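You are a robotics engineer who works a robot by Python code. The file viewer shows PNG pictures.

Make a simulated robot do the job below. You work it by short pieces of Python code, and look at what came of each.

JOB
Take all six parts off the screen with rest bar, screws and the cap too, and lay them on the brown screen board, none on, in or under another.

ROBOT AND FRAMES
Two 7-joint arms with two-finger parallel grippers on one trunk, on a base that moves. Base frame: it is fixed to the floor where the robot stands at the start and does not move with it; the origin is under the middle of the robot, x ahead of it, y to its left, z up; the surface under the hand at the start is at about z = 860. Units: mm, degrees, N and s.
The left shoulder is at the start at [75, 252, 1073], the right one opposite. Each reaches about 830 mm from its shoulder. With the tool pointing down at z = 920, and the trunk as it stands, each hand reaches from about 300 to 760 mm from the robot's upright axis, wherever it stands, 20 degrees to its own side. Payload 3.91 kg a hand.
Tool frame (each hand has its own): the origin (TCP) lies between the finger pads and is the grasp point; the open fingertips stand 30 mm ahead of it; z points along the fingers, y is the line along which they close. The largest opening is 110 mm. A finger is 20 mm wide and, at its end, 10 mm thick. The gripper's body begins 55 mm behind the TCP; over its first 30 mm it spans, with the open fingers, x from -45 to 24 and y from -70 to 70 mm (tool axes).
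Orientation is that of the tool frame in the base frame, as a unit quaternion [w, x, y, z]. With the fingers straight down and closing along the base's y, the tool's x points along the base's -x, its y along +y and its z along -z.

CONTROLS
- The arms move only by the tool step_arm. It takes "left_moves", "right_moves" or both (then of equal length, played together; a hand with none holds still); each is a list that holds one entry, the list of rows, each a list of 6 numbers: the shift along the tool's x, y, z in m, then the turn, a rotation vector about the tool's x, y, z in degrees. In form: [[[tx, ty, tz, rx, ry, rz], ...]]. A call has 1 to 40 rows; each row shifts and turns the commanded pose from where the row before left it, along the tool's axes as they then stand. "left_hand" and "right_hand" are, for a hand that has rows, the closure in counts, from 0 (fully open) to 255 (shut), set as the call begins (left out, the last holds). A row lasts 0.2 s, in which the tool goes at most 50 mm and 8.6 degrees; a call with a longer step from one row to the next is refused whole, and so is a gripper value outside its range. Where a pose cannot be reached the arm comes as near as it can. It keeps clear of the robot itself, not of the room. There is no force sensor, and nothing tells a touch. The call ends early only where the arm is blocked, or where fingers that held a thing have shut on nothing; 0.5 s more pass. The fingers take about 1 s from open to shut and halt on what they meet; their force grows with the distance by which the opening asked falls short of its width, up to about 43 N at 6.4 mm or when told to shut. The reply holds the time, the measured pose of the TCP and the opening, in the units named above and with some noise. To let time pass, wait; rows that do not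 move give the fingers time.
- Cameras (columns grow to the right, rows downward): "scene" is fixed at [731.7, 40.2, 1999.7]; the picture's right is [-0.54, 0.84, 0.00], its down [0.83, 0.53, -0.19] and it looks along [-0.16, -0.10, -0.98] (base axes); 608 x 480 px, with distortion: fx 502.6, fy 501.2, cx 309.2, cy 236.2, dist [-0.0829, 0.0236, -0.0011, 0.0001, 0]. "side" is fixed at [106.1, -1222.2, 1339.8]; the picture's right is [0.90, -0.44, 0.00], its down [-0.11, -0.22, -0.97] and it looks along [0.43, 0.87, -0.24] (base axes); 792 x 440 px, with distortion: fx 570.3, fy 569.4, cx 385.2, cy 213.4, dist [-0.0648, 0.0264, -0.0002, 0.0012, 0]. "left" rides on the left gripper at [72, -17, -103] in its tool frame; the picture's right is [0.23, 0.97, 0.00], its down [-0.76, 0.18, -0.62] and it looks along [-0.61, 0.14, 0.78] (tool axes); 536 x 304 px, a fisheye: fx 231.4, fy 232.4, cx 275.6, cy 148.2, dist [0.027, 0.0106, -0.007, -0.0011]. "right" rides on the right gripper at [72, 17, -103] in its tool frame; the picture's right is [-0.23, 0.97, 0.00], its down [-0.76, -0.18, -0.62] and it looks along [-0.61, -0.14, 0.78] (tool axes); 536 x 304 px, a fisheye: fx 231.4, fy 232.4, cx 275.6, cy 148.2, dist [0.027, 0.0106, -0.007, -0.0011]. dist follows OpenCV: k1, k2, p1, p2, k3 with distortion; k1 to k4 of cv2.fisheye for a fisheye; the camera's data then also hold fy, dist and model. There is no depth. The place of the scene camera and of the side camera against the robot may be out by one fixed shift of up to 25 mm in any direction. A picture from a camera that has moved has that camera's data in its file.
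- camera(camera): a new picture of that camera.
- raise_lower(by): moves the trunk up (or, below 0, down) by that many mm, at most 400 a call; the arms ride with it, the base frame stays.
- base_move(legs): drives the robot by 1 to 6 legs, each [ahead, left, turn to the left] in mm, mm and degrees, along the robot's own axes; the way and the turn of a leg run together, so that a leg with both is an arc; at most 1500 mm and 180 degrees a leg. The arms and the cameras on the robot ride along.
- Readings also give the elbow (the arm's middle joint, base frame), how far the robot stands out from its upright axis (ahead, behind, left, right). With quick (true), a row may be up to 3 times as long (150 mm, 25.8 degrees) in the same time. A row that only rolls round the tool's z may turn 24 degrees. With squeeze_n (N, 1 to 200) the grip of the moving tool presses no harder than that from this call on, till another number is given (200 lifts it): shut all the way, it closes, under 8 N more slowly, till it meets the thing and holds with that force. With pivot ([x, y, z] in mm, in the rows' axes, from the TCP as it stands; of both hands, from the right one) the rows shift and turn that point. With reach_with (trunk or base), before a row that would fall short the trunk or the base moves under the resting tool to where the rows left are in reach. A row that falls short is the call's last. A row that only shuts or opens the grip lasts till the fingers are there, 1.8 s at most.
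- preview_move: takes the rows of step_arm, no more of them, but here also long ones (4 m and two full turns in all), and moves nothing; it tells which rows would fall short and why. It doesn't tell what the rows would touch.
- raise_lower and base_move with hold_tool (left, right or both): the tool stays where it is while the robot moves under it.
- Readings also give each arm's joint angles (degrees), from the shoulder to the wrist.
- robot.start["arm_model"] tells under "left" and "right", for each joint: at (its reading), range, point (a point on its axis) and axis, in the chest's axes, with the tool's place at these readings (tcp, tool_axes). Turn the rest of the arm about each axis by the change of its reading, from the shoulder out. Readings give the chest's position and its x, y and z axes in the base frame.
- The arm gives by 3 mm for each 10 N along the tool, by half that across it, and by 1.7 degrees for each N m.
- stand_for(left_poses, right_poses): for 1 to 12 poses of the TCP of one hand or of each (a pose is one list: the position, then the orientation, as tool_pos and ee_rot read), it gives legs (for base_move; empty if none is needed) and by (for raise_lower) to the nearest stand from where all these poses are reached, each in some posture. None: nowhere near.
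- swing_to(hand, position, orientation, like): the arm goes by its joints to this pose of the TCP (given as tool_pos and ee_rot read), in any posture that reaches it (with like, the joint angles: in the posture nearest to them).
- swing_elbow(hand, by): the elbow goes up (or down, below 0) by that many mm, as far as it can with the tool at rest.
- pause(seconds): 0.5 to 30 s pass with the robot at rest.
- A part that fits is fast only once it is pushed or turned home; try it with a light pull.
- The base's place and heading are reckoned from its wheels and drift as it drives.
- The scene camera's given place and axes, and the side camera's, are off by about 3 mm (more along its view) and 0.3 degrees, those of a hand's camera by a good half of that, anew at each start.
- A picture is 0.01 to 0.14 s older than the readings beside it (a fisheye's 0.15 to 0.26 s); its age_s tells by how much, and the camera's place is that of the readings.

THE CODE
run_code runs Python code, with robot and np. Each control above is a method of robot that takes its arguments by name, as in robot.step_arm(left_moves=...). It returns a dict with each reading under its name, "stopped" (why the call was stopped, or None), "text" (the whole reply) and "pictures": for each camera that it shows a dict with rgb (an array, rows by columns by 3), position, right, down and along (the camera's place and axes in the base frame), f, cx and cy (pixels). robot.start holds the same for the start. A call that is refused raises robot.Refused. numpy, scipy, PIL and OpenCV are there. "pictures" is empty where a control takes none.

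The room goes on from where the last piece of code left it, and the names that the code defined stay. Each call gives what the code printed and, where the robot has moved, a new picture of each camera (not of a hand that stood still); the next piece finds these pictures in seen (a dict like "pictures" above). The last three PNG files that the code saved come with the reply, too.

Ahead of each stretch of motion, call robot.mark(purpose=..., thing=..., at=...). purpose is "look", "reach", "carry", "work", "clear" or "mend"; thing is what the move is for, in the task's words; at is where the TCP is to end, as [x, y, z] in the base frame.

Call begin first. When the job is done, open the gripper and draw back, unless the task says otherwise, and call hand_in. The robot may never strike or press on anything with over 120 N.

Request:
begin()

```text
The code runs in /workdir/runs/start0.
time: 0.0
left_tool_pos: [489.4, 138.2, 1186.0]
left_ee_rot: [0.001, 0.0, 1.0, 0.0]
left_gripper_width: 109.8
left_joint angles: [151.6, 25.8, -80.4, 81.1, 115.4, -115.2, 63.4]
left_elbow: [346.3, 370.6, 1232.9]
right_tool_pos: [414.5, -126.2, 1184.5]
right_ee_rot: [0.0, 0.0, 1.0, 0.0]
right_gripper_width: 110.0
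right_joint angles: [151.0, 28.8, -73.3, 96.6, -57.8, 115.2, -100.9]
right_elbow: [338.1, -388.7, 1230.2]
trunk travel left (down, up): [-336.0, 178.0]
robot x, y, heading: [1.2, 2.3, -0.2]
stands out: [540.0, 309.0, 443.0, 460.0]
chest position: [58.2, 0.3, 1083.5]
chest axes: [[0.8519, 0.0, -0.5238], [0.0, 1.0, 0.0], [0.5238, 0.0, 0.8519]]
at 0 s; pictures: scene, right, left, side
```

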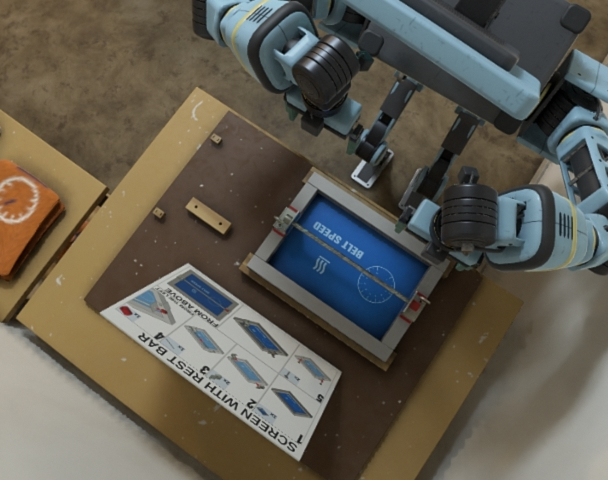

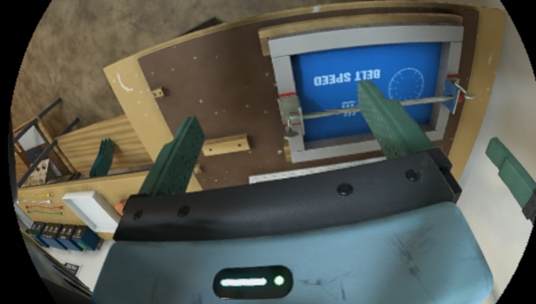

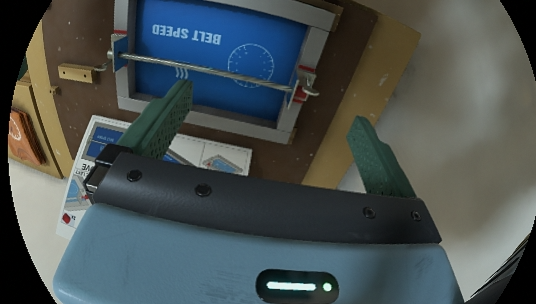

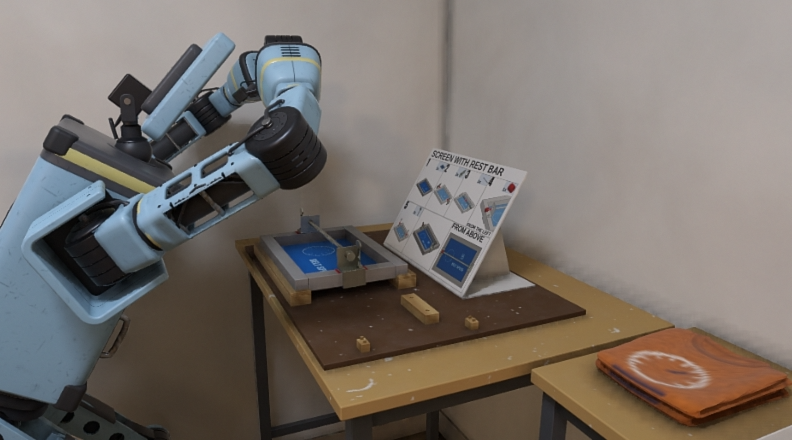

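```python
from PIL import Image
import cv2, os
print(robot.start.keys())
print(robot.start['text'])
print(robot.start['arm_model'])
P=robot.start['pictures']
for k,v in P.items():
    print(k,{a:(b if a!='rgb' else b.shape) for a,b in v.items()})
def crop(pic,box,s,name):
    rgb=pic['rgb'] if isinstance(pic,dict) else pic
    im=Image.fromarray(rgb).crop(box)
    im=im.resize((int(im.width*s),int(im.height*s)),Image.LANCZOS); im.save(name)
crop(P['scene'],(90,250,350,470),5,'a.png')
crop(P['scene'],(230,150,470,380),5,'b.png')
crop(P['side'],(230,130,550,380),4,'c.png')
```

```text
dict_keys(['stopped', 'text', 'time', 'left_tool_pos', 'left_ee_rot', 'left_gripper_width', 'left_joint angles', 'left_elbow', 'right_tool_pos', 'right_ee_rot', 'right_gripper_width', 'right_joint angles', 'right_elbow', 'trunk travel left (down, up)', 'robot x, y, heading', 'stands out', 'chest position', 'chest axes', 'pictures', 'arm_model'])
time: 0.0
left_tool_pos: [489.4, 138.2, 1186.0]
left_ee_rot: [0.001, 0.0, 1.0, 0.0]
left_gripper_width: 109.8
left_joint angles: [151.6, 25.8, -80.4, 81.1, 115.4, -115.2, 63.4]
left_elbow: [346.3, 370.6, 1232.9]
right_tool_pos: [414.5, -126.2, 1184.5]
right_ee_rot: [0.0, 0.0, 1.0, 0.0]
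right_gripper_width: 110.0
right_joint angles: [151.0, 28.8, -73.3, 96.6, -57.8, 115.2, -100.9]
right_elbow: [338.1, -388.7, 1230.2]
trunk travel left (down, up): [-336.0, 178.0]
robot x, y, heading: [1.2, 2.3, -0.2]
stands out: [540.0, 309.0, 443.0, 460.0]
chest position: [58.2, 0.3, 1083.5]
chest axes: [[0.8519, 0.0, -0.5238], [0.0, 1.0, 0.0], [0.5238, 0.0, 0.8519]]
{'left': {'at': [151.57, 25.83, -80.36, 81.06, 115.42, -115.17, 63.35], 'range': [[-66.0, 170.0], [-23.0, 147.0], [-147.0, 147.0], [2.0, 144.0], [-164.0, 164.0], [-115.0, 115.0], [-172.0, 172.0]], 'point': [[20.0, 182.0, 0.0], [20.0, 252.0, 0.0], [62.8, 295.5, 79.0], [164.3, 370.4, 277.2], [188.9, 307.9, 355.0], [214.6, 138.9, 475.1], [243.4, 138.9, 428.2]], 'axis': [[0.0, -1.0, 0.0], [-0.8794, 0.0, 0.4761], [-0.4285, -0.4357, -0.7915], [0.9017, -0.1507, -0.4052], [-0.1232, 0.8089, -0.5749], [-0.7613, -0.4486, -0.4681], [-0.5238, -0.0001, 0.8519]], 'slides': [False, False, False, False, False, False, False], 'tcp': [314.1, 138.9, 313.2], 'tool_axes': [[-0.8519, -0.0001, -0.5238], [-0.0001, 1.0, 0.0], [0.5238, 0.0001, -0.8519]]}, 'right': {'at': [151.02, 28.83, -73.27, 96.57, -57.8, 115.16, -100.94], 'range': [[-66.0, 170.0], [-23.0, 147.0], [-147.0, 147.0], [2.0, 144.0], [-164.0, 164.0], [-115.0, 115.0], [-172.0, 172.0]], 'point': [[20.0, -182.0, 0.0], [20.0, -252.0, 0.0], [62.4, -300.1, 76.5], [160.4, -387.3, 271.3], [165.5, -311.5, 340.5], [149.5, -125.8, 434.9], [178.3, -125.8, 388.1]], 'axis': [[0.0, -1.0, 0.0], [0.8748, 0.0, -0.4846], [0.4245, -0.4823, 0.7663], [-0.905, -0.2522, 0.3426], [-0.0764, 0.8887, 0.4522], [-0.8364, 0.1898, -0.5143], [0.5238, 0.0, -0.8518]], 'slides': [False, False, False, False, False, False, False], 'tcp': [249.0, -125.8, 273.1], 'tool_axes': [[-0.8518, 0.0, -0.5238], [0.0, 1.0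, 0.0], [0.5238, 0.0, -0.8518]]}}
scene {'position': array([ 731.7,   40.2, 1999.7]), 'right': array([-0.537 ,  0.8436,  0.    ]), 'down': array([ 0.828 ,  0.5271, -0.191 ]), 'along': array([-0.1611, -0.1026, -0.9816]), 'f': 502.6, 'cx': 309.2, 'cy': 236.2, 'fy': 501.2, 'dist': array([-0.0829,  0.0236, -0.0011,  0.0001,  0.    ]), 'model': 'radial', 'age_s': 0.108, 'rgb': (480, 608, 3)}
right {'position': array([ 340.7, -109.5, 1287.9]), 'right': array([ 2.254e-01,  9.742e-01, -6.000e-04]), 'down': array([ 0.7621, -0.1759,  0.6231]), 'along': array([ 0.6069, -0.1409, -0.7821]), 'f': 231.4, 'cx': 275.6, 'cy': 148.2, 'fy': 232.4, 'dist': array([ 0.027 ,  0.0106, -0.007 , -0.0011]), 'model': 'fisheye', 'age_s': 0.243, 'rgb': (304, 536, 3)}
left {'position': array([ 418.4,  121.9, 1289.9]), 'right': array([-2.276e-01,  9.737e-01,  2.000e-04]), 'down': array([0.7628, 0.1782, 0.6217]), 'along': array([ 0.6053,  0.1416, -0.7832]), 'f': 231.4, 'cx': 275.6, 'cy': 148.2, 'fy': 232.4, 'dist': array([ 0.027 ,  0.0106, -0.007 , -0.0011]), 'model': 'fisheye', 'age_s': 0.181, 'rgb': (304, 536, 3)}
side {'position': array([  106.1, -1222.2,  1339.8]), 'right': array([ 0.8973, -0.4414,  0.    ]), 'down': array([-0.1069, -0.2174, -0.9702]), 'along': array([ 0.4282,  0.8706, -0.2422]), 'f': 570.3, 'cx': 385.2, 'cy': 213.4, 'fy': 569.4, 'dist': array([-0.0648,  0.0264, -0.0002,  0.0012,  0.    ]), 'model': 'radial', 'age_s': 0.118, 'rgb': (440, 792, 3)}
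at 0 s; pictures: a.png, b.png, c.png
```

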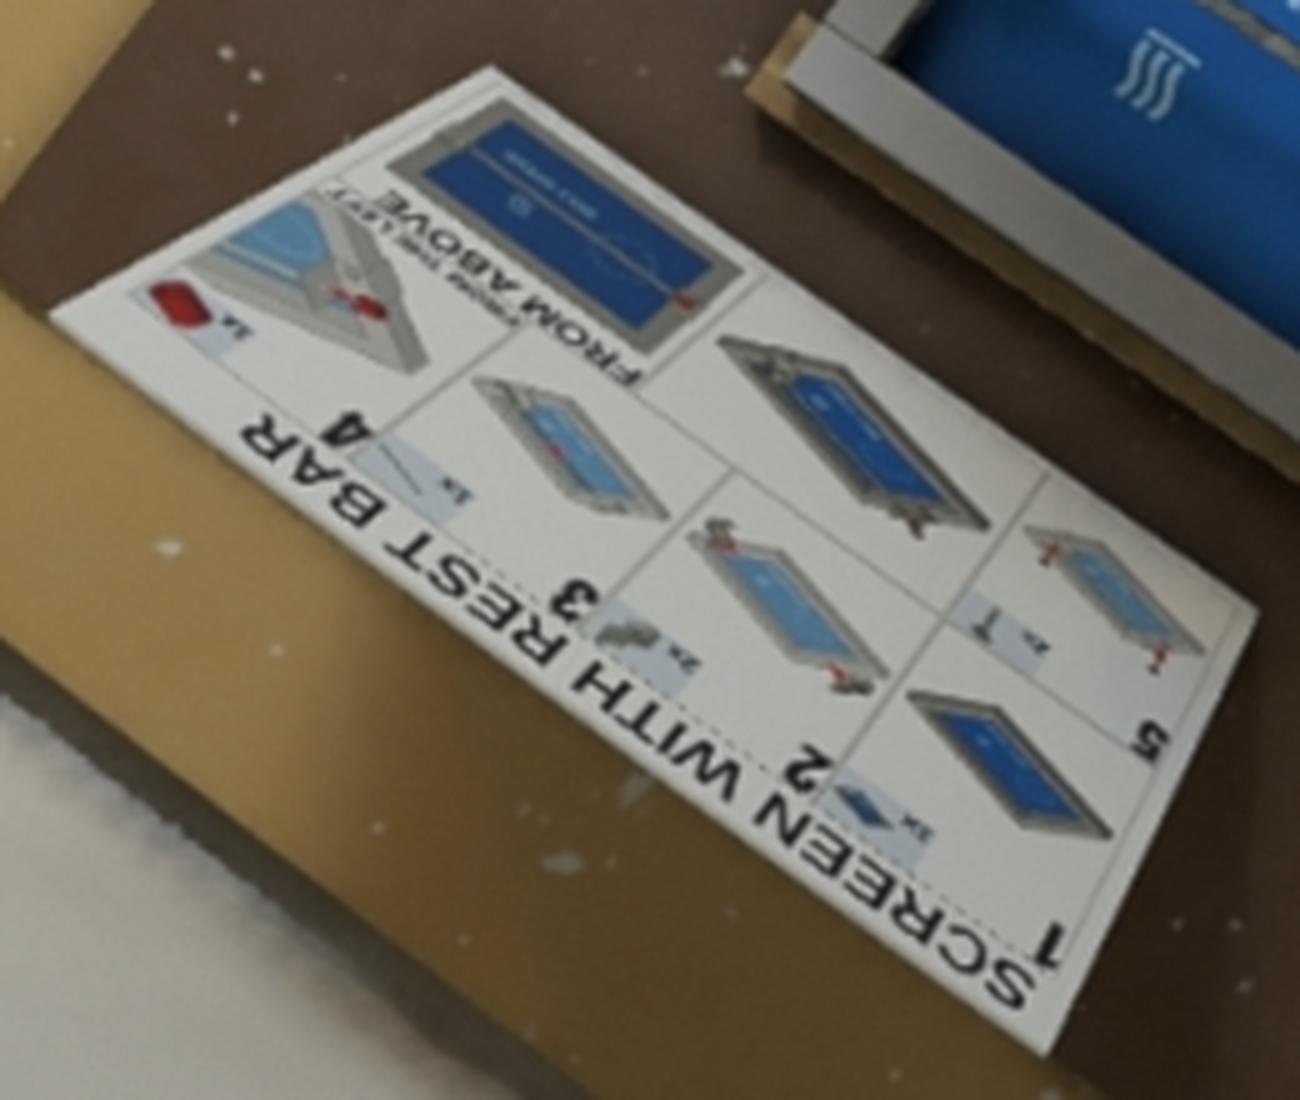

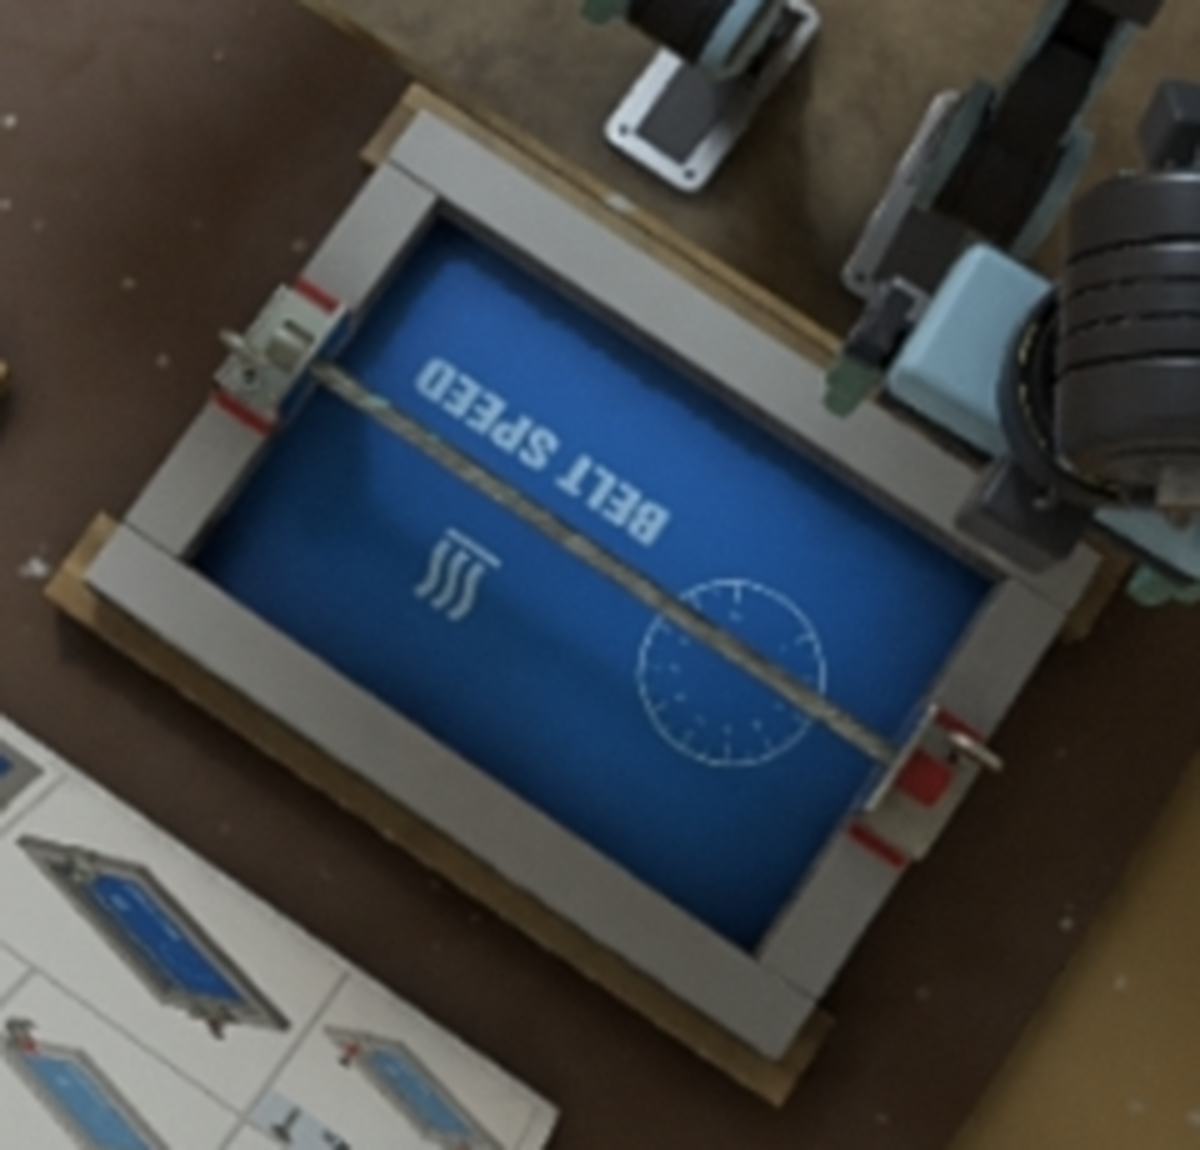

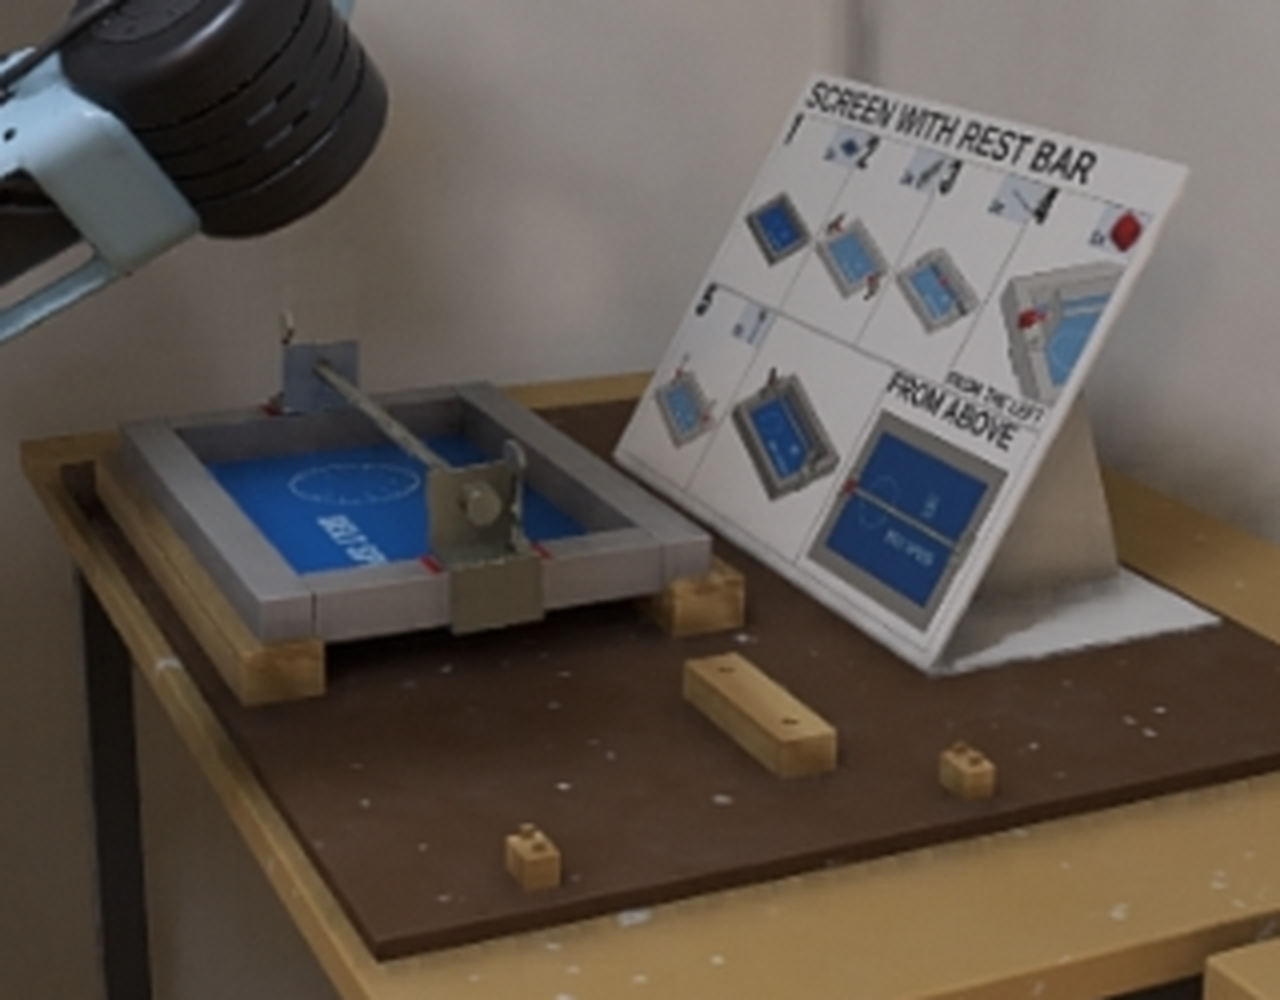

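```python
def avgpic(cam,n=8):
    ps=[robot.camera(camera=cam)['pictures'][cam] for i in range(n)]
    p=dict(ps[-1]); p['rgb']=np.clip(np.mean([q['rgb'].astype(float) for q in ps],0)+.5,0,255).astype(np.uint8)
    for k in ['position','right','down','along']:
        p[k]=np.mean([q[k] for q in ps],0)
    return p
A={c:avgpic(c) for c in ['scene','side','left','right']}
def crop(pic,box,s,name,gam=1.0):
    rgb=pic['rgb'] if isinstance(pic,dict) else pic
    if gam!=1: rgb=(255*(rgb/255.)**gam).astype(np.uint8)
    im=Image.fromarray(rgb).crop(box)
    im=im.resize((int(im.width*s),int(im.height*s)),Image.BICUBIC)
    if name: im.save(name)
    return im
crop(A['left'],(80,0,350,150),5,'a.png',.8)
crop(A['right'],(250,20,490,180),6,'b.png',.8)
crop(A['side'],(280,195,390,300),11,'c.png',.7)
```

```text
at 0 s; pictures: a.png, b.png, c.png
```

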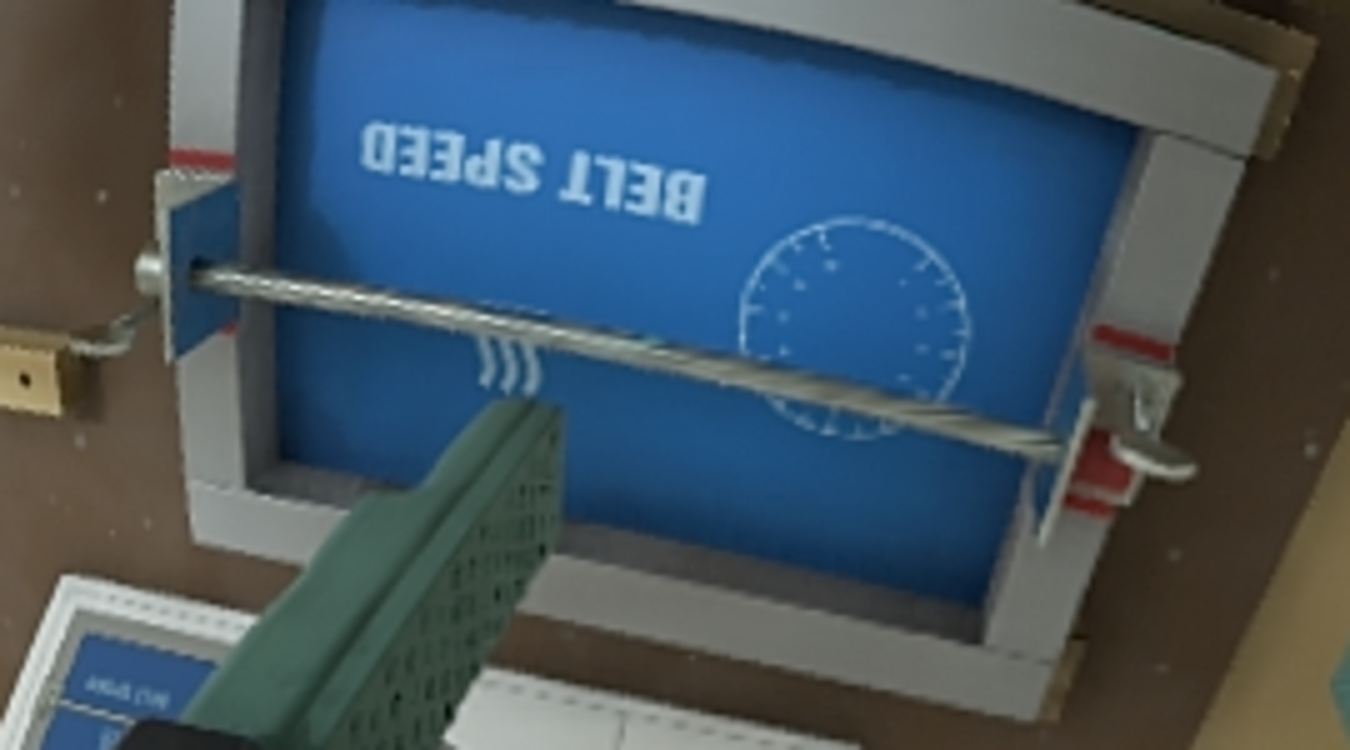

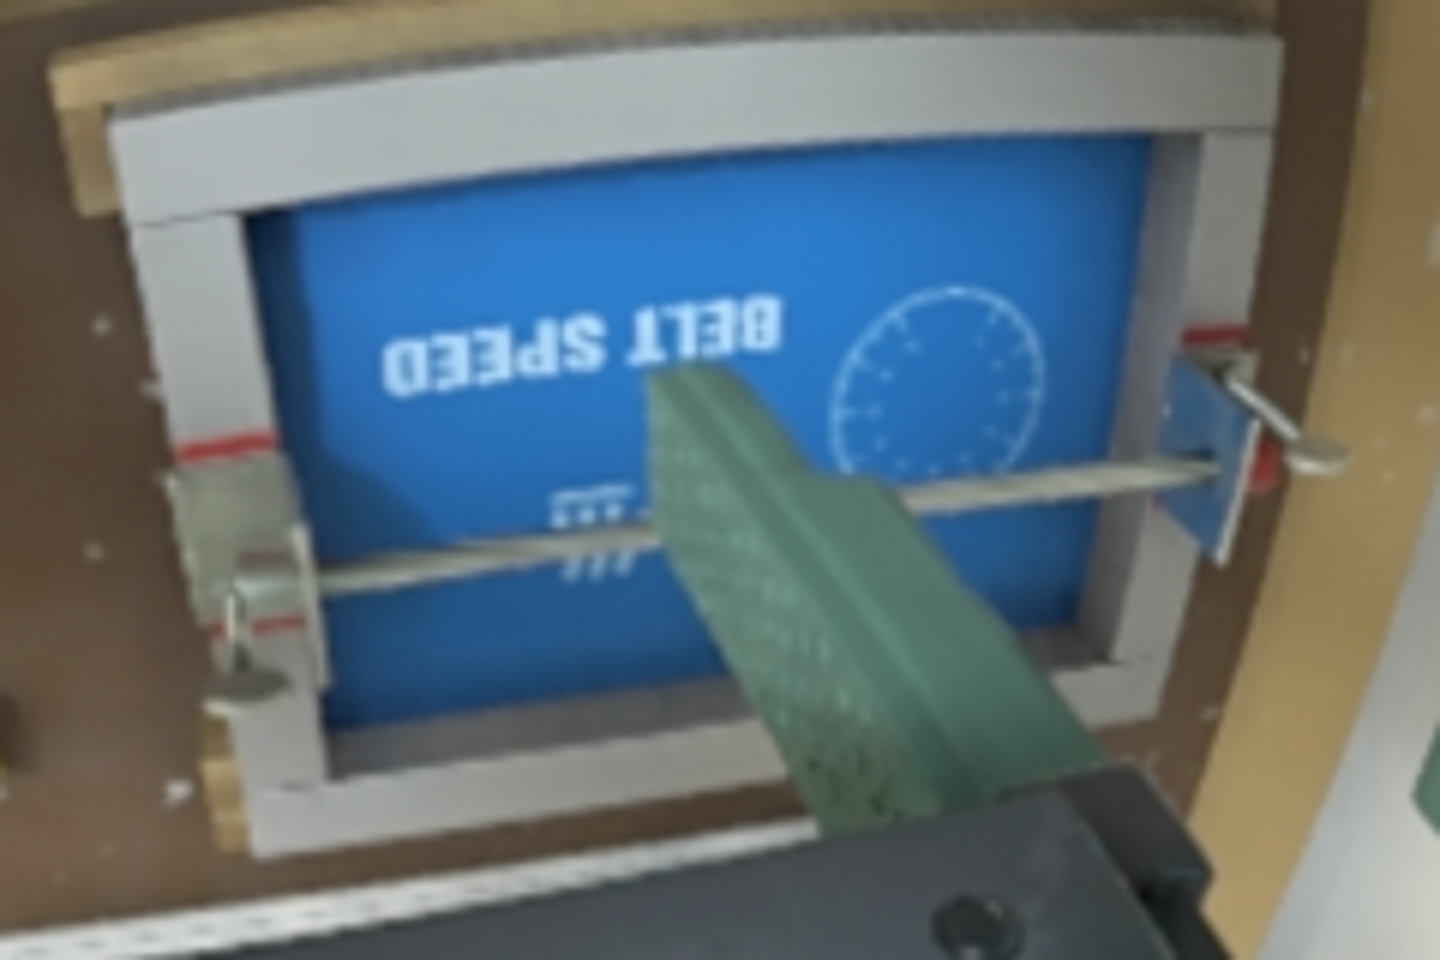

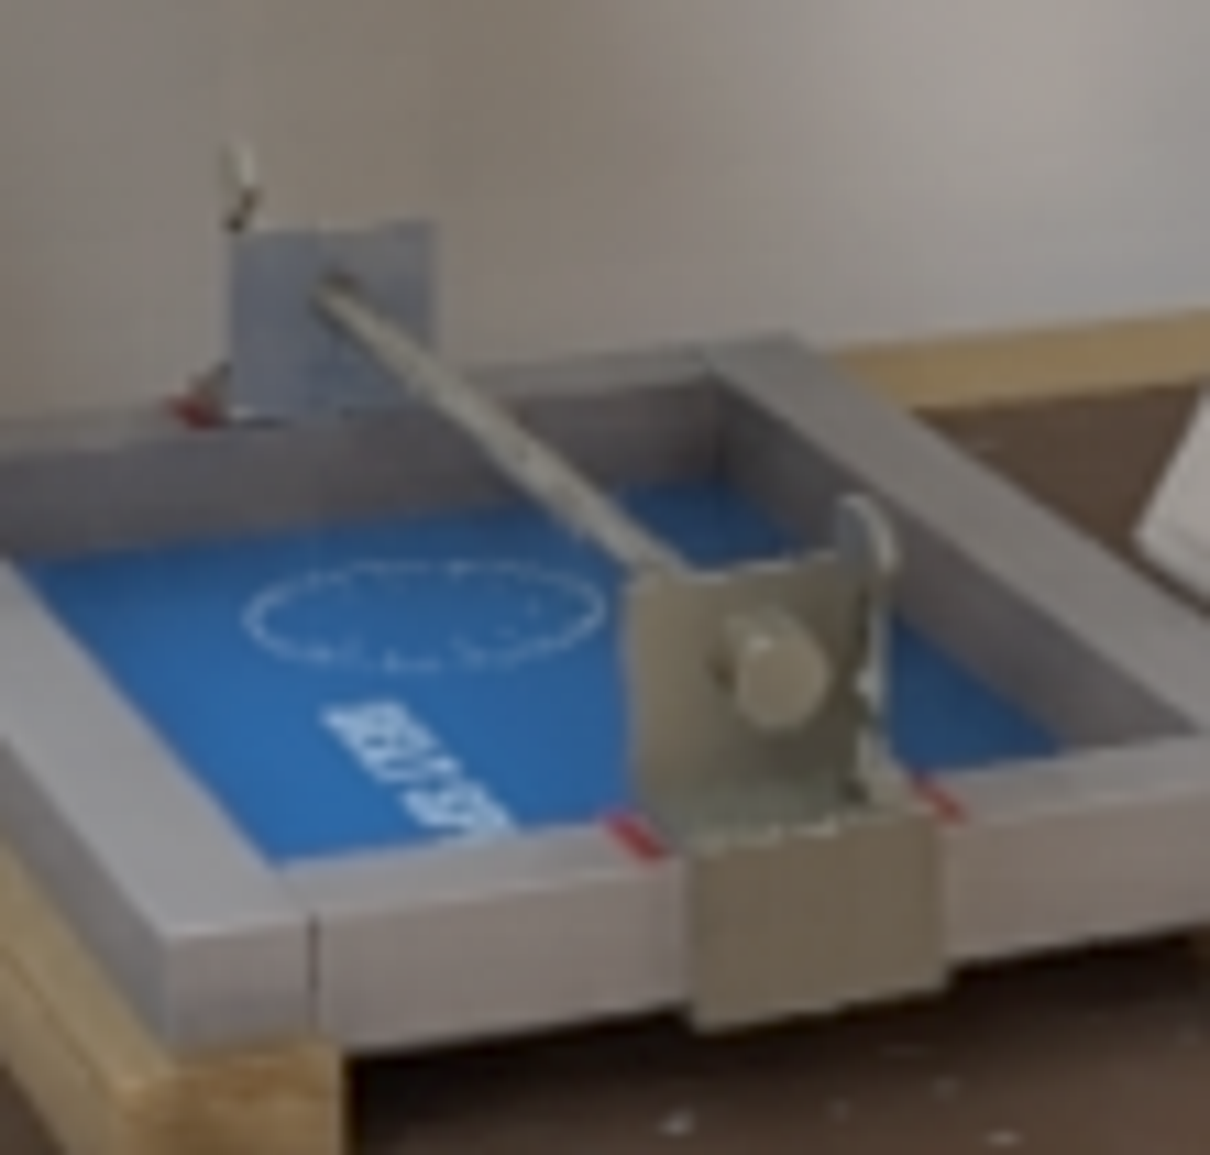

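```python
from scipy.spatial.transform import Rotation as Rot
from scipy.optimize import least_squares
def KD(p):
    return np.array([[p['f'],0,p['cx']],[0,p['fy'],p['cy']],[0,0,1.]]),np.array(p['dist'],float)
def Rc(p):
    R=np.array([p['right'],p['down'],p['along']],float)
    u,s,vt=np.linalg.svd(R); return u@vt
def proj(p,X):
    X=np.atleast_2d(np.array(X,float)); K,D=KD(p)
    c=(X-p['position'])@Rc(p).T
    if p['model']=='fisheye':
        r=np.hypot(c[:,0],c[:,1])+1e-12; th=np.arctan2(r,c[:,2])
        td=th*(1+D[0]*th**2+D[1]*th**4+D[2]*th**6+D[3]*th**8)
        x=td*c[:,0]/r; y=td*c[:,1]/r
    else:
        a=c[:,0]/c[:,2]; b=c[:,1]/c[:,2]; r2=a*a+b*b
        k=1+D[0]*r2+D[1]*r2**2+D[4]*r2**3
        x=a*k+2*D[2]*a*b+D[3]*(r2+2*a*a); y=b*k+D[2]*(r2+2*b*b)+2*D[3]*a*b
    return np.stack([K[0,0]*x+K[0,2],K[1,1]*y+K[1,2]],1)
def ray(p,uv):
    K,D=KD(p); uv=np.array(uv,float).reshape(1,1,2)
    if p['model']=='fisheye':
        x=(uv[0,0,0]-K[0,2])/K[0,0]; y=(uv[0,0,1]-K[1,2])/K[1,1]; td=np.hypot(x,y)+1e-12; th=td
        for i in range(30): th=td/(1+D[0]*th**2+D[1]*th**4+D[2]*th**6+D[3]*th**8)
        d=np.array([np.sin(th)*x/td,np.sin(th)*y/td,np.cos(th)])
    else:
        n=cv2.undistortPoints(uv,K,D)[0,0]; d=np.array([n[0],n[1],1.])
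    d=Rc(p).T@d
    return np.array(p['position'],float),d/np.linalg.norm(d)
def onz(p,uv,z):
    o,d=ray(p,uv); return o+d*(z-o[2])/d[2]
def onplane(p,uv,p0,n):
    o,d=ray(p,uv); return o+d*((np.array(p0)-o)@n)/(d@n)
def tri(obs):
    M=np.zeros((3,3));b=np.zeros(3);rs=[ray(p,uv) for p,uv in obs]
    for o,d in rs:
        Q=np.eye(3)-np.outer(d,d);M+=Q;b+=Q@o
    X=np.linalg.solve(M,b)
    return X,[round(float(np.linalg.norm(np.cross(X-o,d))),1) for o,d in rs]
def c2p(box,s,xy): return (box[0]+xy[0]/s-.5, box[1]+xy[1]/s-.5)
np.set_printoptions(precision=1,suppress=True,linewidth=160)
# card
bx=(90,250,350,470)
src=np.float32([c2p(bx,5,q) for q in [(1043,1056),(49,314),(490,65),(1259,610)]])
W,H=1400,1000
M=cv2.getPerspectiveTransform(src,np.float32([[0,0],[W,0],[W,H],[0,H]]))
Image.fromarray(cv2.warpPerspective(A['scene']['rgb'],M,(W,H),flags=cv2.INTER_CUBIC)).save('a.png')
bx2=(230,130,550,380)
src2=np.float32([c2p(bx2,4,q) for q in [(811,73),(1190,165),(930,674),(613,459)]])
M=cv2.getPerspectiveTransform(src2,np.float32([[0,0],[W,0],[W,H],[0,H]]))
Image.fromarray(cv2.warpPerspective(A['side']['rgb'],M,(W,H),flags=cv2.INTER_CUBIC)).save('b.png')
for a,b in zip(src,src2): print(tri([(A['scene'],a),(A['side'],b)]))
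im1=crop(A['scene'],(262,195,312,245),14,None,.8); im2=crop(A['scene'],(388,282,438,332),14,None,.8)
def hcat(ims,name):
    W=sum(i.width for i in ims);H=max(i.height for i in ims);o=Image.new('RGB',(W,H));x=0
    for i in ims:o.paste(i,(x,0));x+=i.width
    o.save(name)
hcat([im1,im2],'c.png')
```

```text
(array([ 918. ,  135.8, 1133.9]), [1.3, 1.3])
(array([ 899.9, -285.4, 1135.2]), [1.9, 1.9])
(array([ 748.9, -279.6,  871.9]), [2.4, 2.4])
(array([766.5, 142.5, 872.9]), [2.9, 2.9])
at 0 s; pictures: a.png, b.png, c.png
```

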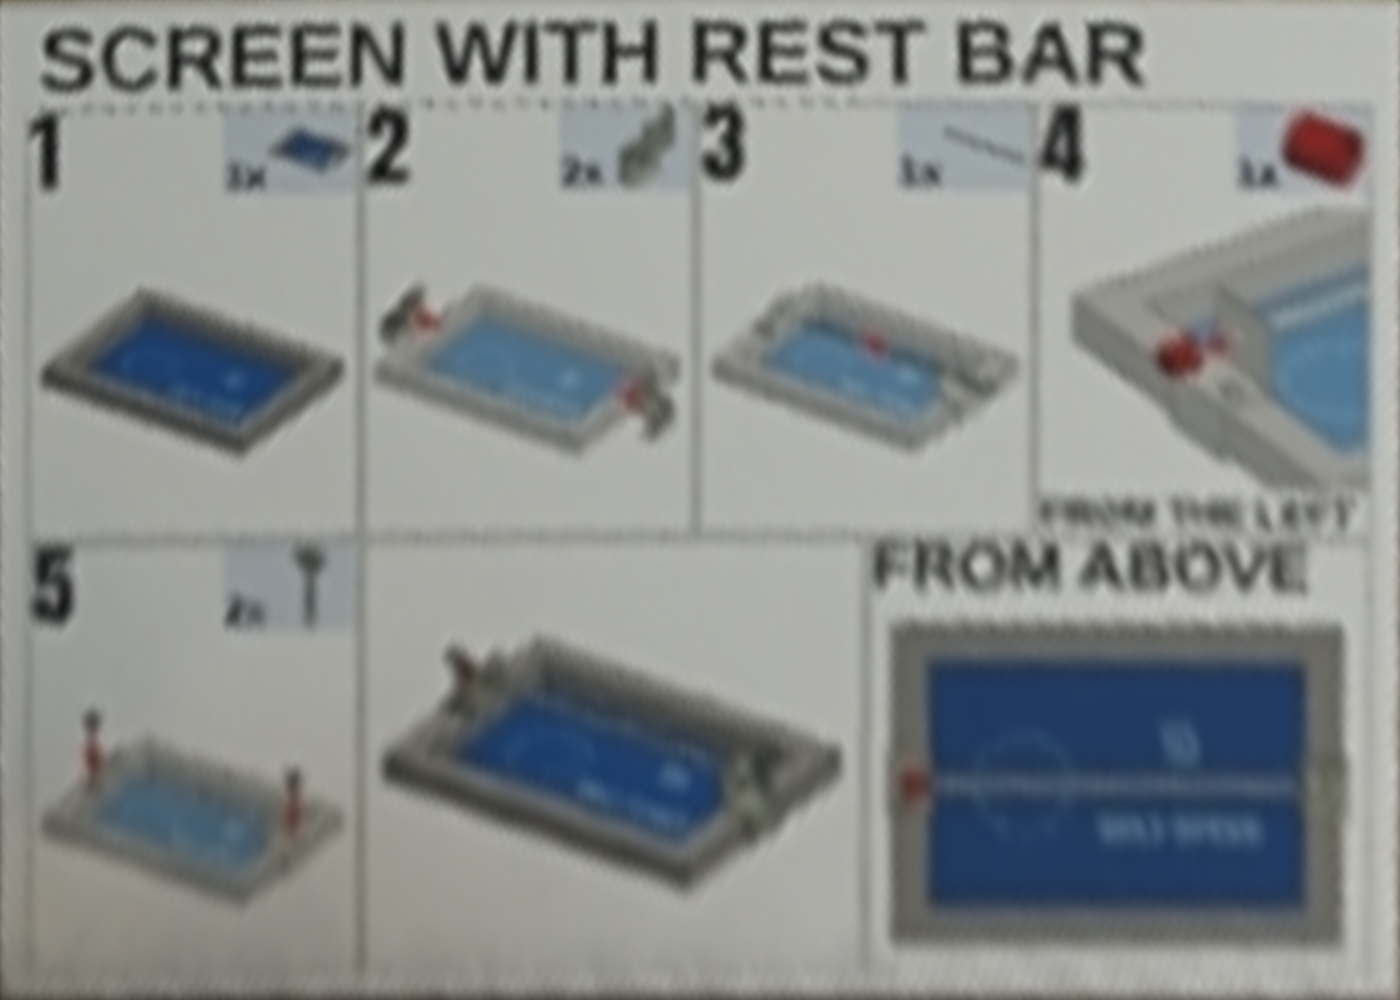

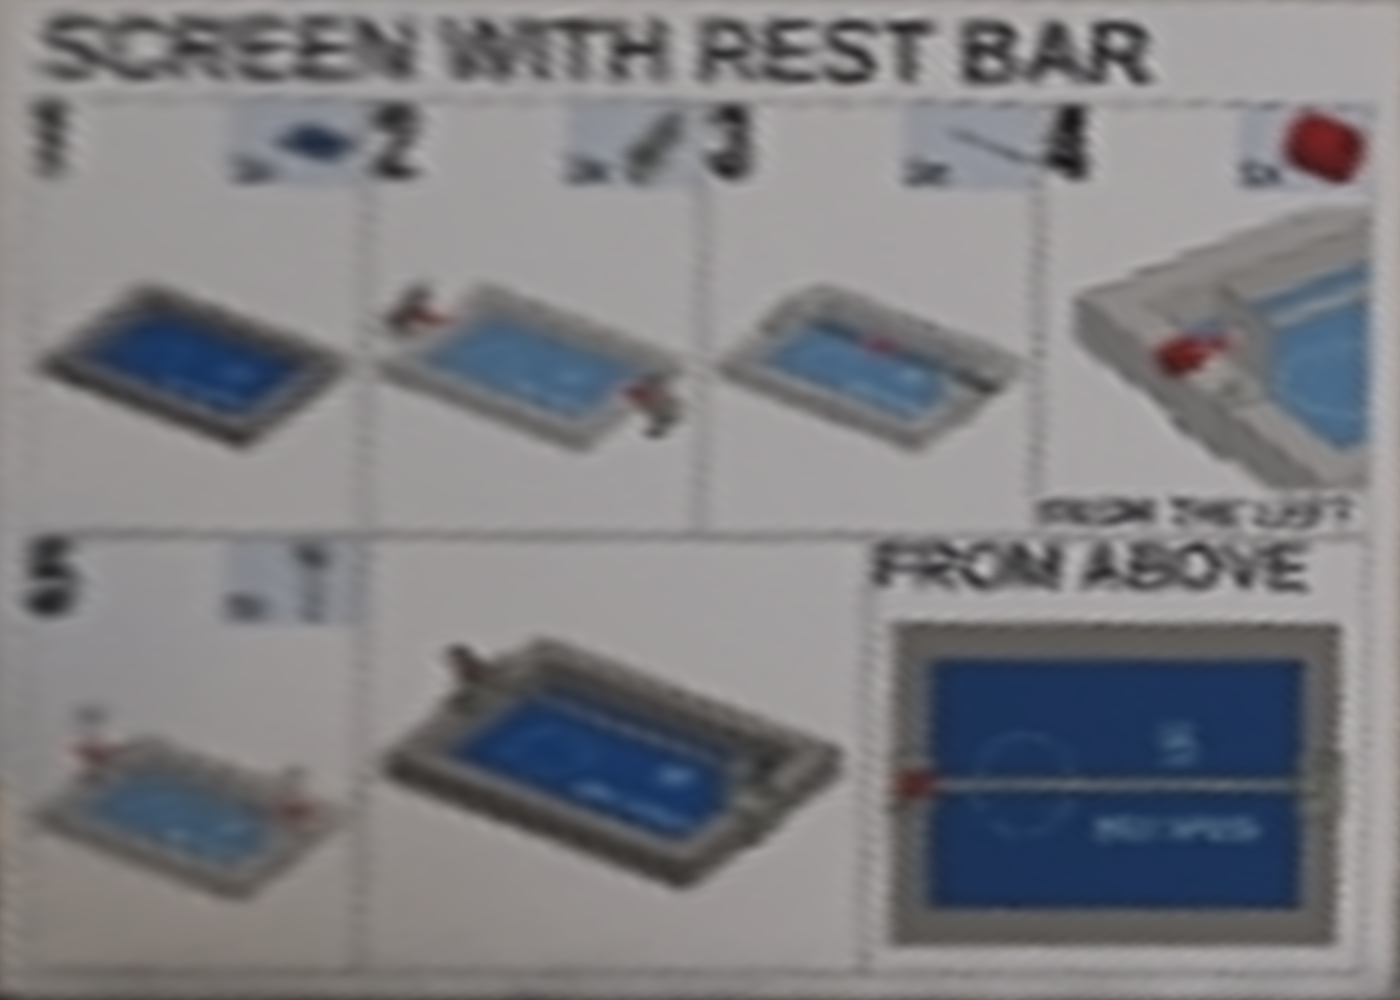

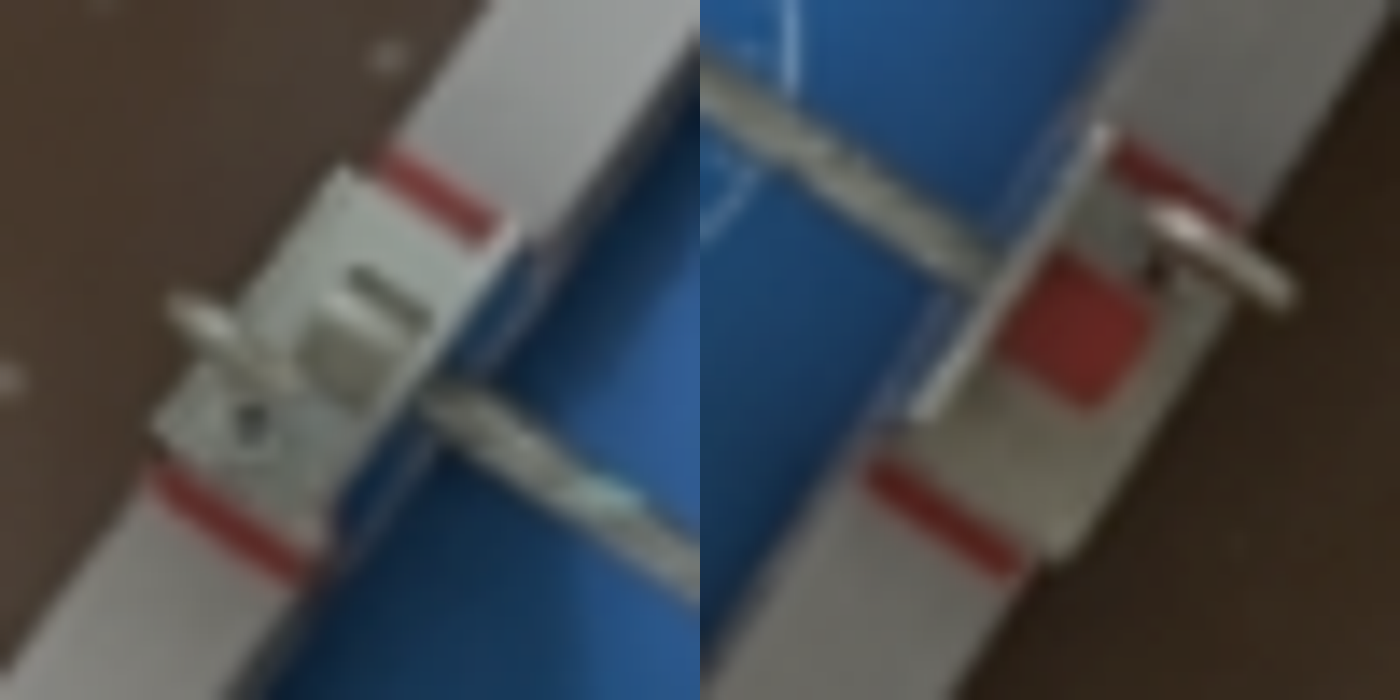

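```python
S5=lambda x,y:('scene',c2p((230,150),5,(x,y)))
SR=lambda x,y:('scene',c2p((262,195),14,(x,y)))
SL=lambda x,y:('scene',c2p((388,282),14,(x-700,y)))
R6=lambda x,y:('right',c2p((250,20),6,(x,y)))
L5=lambda x,y:('left',c2p((80,0),5,(x,y)))
D11=lambda x,y:('side',c2p((280,195),11,(x,y)))
D4=lambda x,y:('side',c2p((230,130),4,(x,y)))
pts={'NR':[S5(421,110),R6(108,122),D11(162,935)],
'FR':[S5(85,580),R6(255,858),L5(195,541),D4(710,538)],
'FL':[S5(779,1058),R6(1160,716),L5(1037,720),D11(790,335)],
'NL':[R6(1283,42),L5(1276,70),D4(122,424)],
'iNR':[S5(440,197),R6(243,211)],
'iFR':[S5(180,556),R6(328,781),L5(246,490)],
'iFL':[S5(755,957),R6(1113,661),L5(984,646),D11(700,362)],
'iNL':[S5(1005,575),R6(1203,132),L5(1157,131)],
'scrR':[SR(215,325),R6(245,695),L5(105,343),D11(866,535)],
'scrL':[SL(1222,255),R6(1318,457),L5(1153,458),D11(238,172)],
'plRn':[SR(515,222),R6(300,525),L5(165,208),D11(630,578)],
'plRf':[R6(322,688),L5(170,362)],
'plLn':[SL(1103,128),R6(1253,422),L5(1088,400),D11(230,235)],
'plLf':[SL(918,418),R6(1222,563),L5(1042,545),D11(437,220)],
'cap':[SL(1075,332),L5(1100,462)],
'head':[SR(358,350),R6(270,585)],
}
for k,o in pts.items():
    print(k,*tri([(A[c],uv) for c,uv in o]), end='  | hands: ')
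    h=[(A[c],uv) for c,uv in o if c in('left','right')]
    print(*(tri(h) if len(h)>1 else ''),end=' | fixed: ')
    h=[(A[c],uv) for c,uv in o if c in('scene','side')]
    print(*(tri(h) if len(h)>1 else ''))
```

```text
NR [ 421.5 -142.3  919.4] [2.6, 7.8, 5.6]  | hands:  | fixed: [ 425.4 -143.9  922. ] [1.1, 1.1]
FR [ 680.9 -153.7  916. ] [1.2, 4.6, 3.8, 6.1]  | hands: [ 672.5 -150.5  921. ] [1.0, 1.0] | fixed: [ 684.  -153.5  919.3] [2.1, 2.1]
FL [694.8 209.3 917.1] [2.4, 6.7, 4.3, 9.1]  | hands: [683.2 207.1 924.8] [0.6, 0.6] | fixed: [698.2 204.7 921.8] [3.5, 3.5]
NL [434.2 216.  921.1] [5.5, 5.3, 10.8]  | hands: [428.8 216.6 922.4] [0.1, 0.1] | fixed: 
iNR [ 449.9 -113.5  908.3] [3.2, 3.2]  | hands:  | fixed: 
iFR [ 649.1 -123.   915.3] [2.1, 3.7, 2.4]  | hands: [ 643.  -119.9  922.6] [1.6, 1.6] | fixed: 
iFL [661.4 179.  920.4] [4.2, 6.6, 3.4, 6.8]  | hands: [654.3 179.1 922.7] [1.4, 1.4] | fixed: [665.1 175.2 925.7] [0.3, 0.3]
iNL [460.6 187.6 915.3] [5.0, 3.7, 1.7]  | hands: [457.9 187.3 920.3] [0.5, 0.5] | fixed: 
scrR [ 566.9 -140.6  976.4] [4.3, 6.3, 3.2, 7.1]  | hands: [ 561.7 -136.   978. ] [1.1, 1.1] | fixed: [ 569.4 -144.8  981.6] [1.9, 1.9]
scrL [548.3 203.4 977.4] [1.1, 5.6, 3.9, 8.7]  | hands: [543.  203.6 978. ] [0.9, 0.9] | fixed: [552.8 200.8 981.4] [3.2, 3.2]
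plRn [ 524.9 -116.   966.1] [2.8, 6.8, 5.2, 8.8]  | hands: [ 517.3 -112.4  970.1] [1.0, 1.0] | fixed: [ 530.3 -117.4  970.6] [2.2, 2.2]
plRf [ 569.8 -115.   970. ] [1.1, 1.1]  | hands: [ 569.8 -115.   970. ] [1.1, 1.1] | fixed: 
plLn [539.1 181.2 967.7] [2.0, 5.9, 4.1, 8.4]  | hands: [533.7 181.9 968.2] [0.9, 0.9] | fixed: [543.8 178.3 971.6] [2.6, 2.6]
plLf [590.7 180.8 965.5] [2.2, 6.4, 3.9, 9.0]  | hands: [584.2 181.2 967.7] [1.1, 1.1] | fixed: [595.  176.8 970. ] [3.1, 3.1]
cap [564.4 195.9 941.4] [0.5, 0.5]  | hands:  | fixed: 
head [ 551.8 -127.6  939.1] [3.3, 3.3]  | hands:  | fixed:
at 0 s; pictures: none, as the robot has not moved
```

```python
def adj(p,d):
    q=dict(p); R=Rot.from_rotvec(np.radians(d[3:6])).as_matrix()
    q['position']=np.array(p['position'])+d[:3]
    for k in['right','down','along']: q[k]=R@np.array(p[k])
    return q
cams=['scene','side','left','right']; names=list(pts)
X0=np.array([tri([(A[c],uv) for c,uv in pts[k]])[0] for k in names])
def res(v):
    sh=v[:3]; D=v[3:27].reshape(4,6); X=v[27:].reshape(-1,3); r=[]
    C={c:adj(A[c],D[i]+(np.r_[sh,0,0,0] if i<2 else 0)) for i,c in enumerate(cams)}
    for j,k in enumerate(names):
        for c,uv in pts[k]: r+=list((proj(C[c],X[j])[0]-uv)/.5)
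    r+=list(sh/12)
    for i in range(4): r+=list(D[i,:3]/(3.5 if i<2 else 1.5))+list(D[i,3:]/(.3 if i<2 else .17))
    return np.array(r)
sol=least_squares(res,np.r_[np.zeros(27),X0.ravel()],loss='soft_l1')
v=sol.x; print(v[:3]); print(np.round(v[3:27].reshape(4,6),2).tolist()); XB=dict(zip(names,v[27:].reshape(-1,3)))
for k in names: print(k,XB[k])
print(np.sqrt(np.mean(sol.fun**2)))
DC={c:v[3:27].reshape(4,6)[i]+(np.r_[v[:3],0,0,0] if i<2 else 0) for i,c in enumerate(cams)}
C={c:adj(A[c],DC[c]) for c in cams}
def ortho(p,z,x0,x1,y0,y1,s,name=None,grid=50,gam=.8):
    # up = +x, left = +y
    xs=np.arange(x1,x0,-1/s); ys=np.arange(y1,y0,-1/s)
    XX,YY=np.meshgrid(xs,ys,indexing='ij')
    uv=proj(p,np.stack([XX.ravel(),YY.ravel(),np.full(XX.size,z)],1)).astype(np.float32).reshape(*XX.shape,2)
    im=cv2.remap((255*(p['rgb']/255.)**gam).astype(np.uint8),uv[...,0],uv[...,1],cv2.INTER_CUBIC)
    ov=im.copy()
    for x in np.arange(np.ceil(x0/grid)*grid,x1,grid):
        r=int(round((x1-x)*s)); cv2.line(ov,(0,r),(im.shape[1],r),(255,255,0),1)
    for y in np.arange(np.ceil(y0/grid)*grid,y1,grid):
        c=int(round((y1-y)*s)); cv2.line(ov,(c,0),(c,im.shape[0]),(255,255,0),1)
    im=cv2.addWeighted(im,.75,ov,.25,0)
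    for x in np.arange(np.ceil(x0/grid)*grid,x1,grid): cv2.putText(im,'%d'%x,(2,int((x1-x)*s)-2),0,.45,(255,255,0),1)
    for y in np.arange(np.ceil(y0/grid)*grid,y1,grid): cv2.putText(im,'%d'%y,(int((y1-y)*s)+2,12),0,.45,(255,255,0),1)
    im=Image.fromarray(im)
    if name: im.save(name)
    return im
for nm,a,b in [('boardNR',(229,110.5),D4(381,944)[1]),('boardFR',(83.5,300),(586,309)),('spot',(237,263),D4(742,638)[1])]:
    print(nm,tri([(C['scene'],a),(C['side'],b)]))
ortho(C['scene'],868,350,1000,-520,400,1.6,'a.png')
ims=[]
for h in['left','right']:
    p=A[h]; im=np.array(crop(p,(100,60,450,200),4,None,.8))
    T=np.array(robot.start[h+'_tool_pos']); R=np.diag([-1,1,-1.])
    T=p['position']-R@np.array([72,-17 if h=='left' else 17,-103])
    for sy in(-1,1):
        for x in(-10,10):
            for y,z in((55,30),(65,30),(55,0)):
                u=proj(p,T+R@np.array([x,sy*y,z]))[0]
                cv2.circle(im,(int((u[0]+.5-100)*4),int((u[1]+.5-60)*4)),3,(255,0,0),-1)
    ims.append(im)
Image.fromarray(np.vstack(ims)).save('b.png')
Sv=avgpic('scene',24);Dv=avgpic('side',24)
hcat([crop(Sv,(125,280,185,330),12,None).rotate(180),crop(Sv,(285,345,340,395),12,None).rotate(180)],'c.png')
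```

```text
[-7.6  2.8 -4.5]
[[-0.18, 0.45, -0.98, -0.02, 0.08, -0.13], [-0.37, -0.22, 0.59, 0.09, -0.07, 0.24], [-0.29, 0.35, -0.65, 0.05, 0.02, -0.04], [0.39, -0.39, 0.74, 0.0, -0.05, 0.0]]
NR [ 414.8 -139.9  919.9]
FR [ 673.3 -150.4  919.5]
FL [686.4 208.4 921.3]
NL [429.6 217.7 920.7]
iNR [ 445.9 -110.6  922.4]
iFR [ 642.5 -119.4  923.1]
iFL [654.3 179.  923.8]
iNL [458.1 187.2 920.9]
scrR [ 561.4 -136.3  978.4]
scrL [542.3 203.5 979.7]
plRn [ 518.7 -112.9  968.4]
plRf [ 570.4 -115.1  969.3]
plLn [533.2 181.7 969.8]
plLf [584.  180.9 968.6]
cap [558.6 194.8 953.6]
head [ 545.3 -124.5  950.7]
0.68086327065889
boardNR (array([ 379.5, -406.8,  863.9]), [2.3, 2.3])
boardFR (array([ 938.1, -429.6,  866.3]), [2.1, 2.1])
spot (array([ 677.6, -179.5,  868.2]), [0.6, 0.6])
at 0 s; pictures: a.png, b.png, c.png
```

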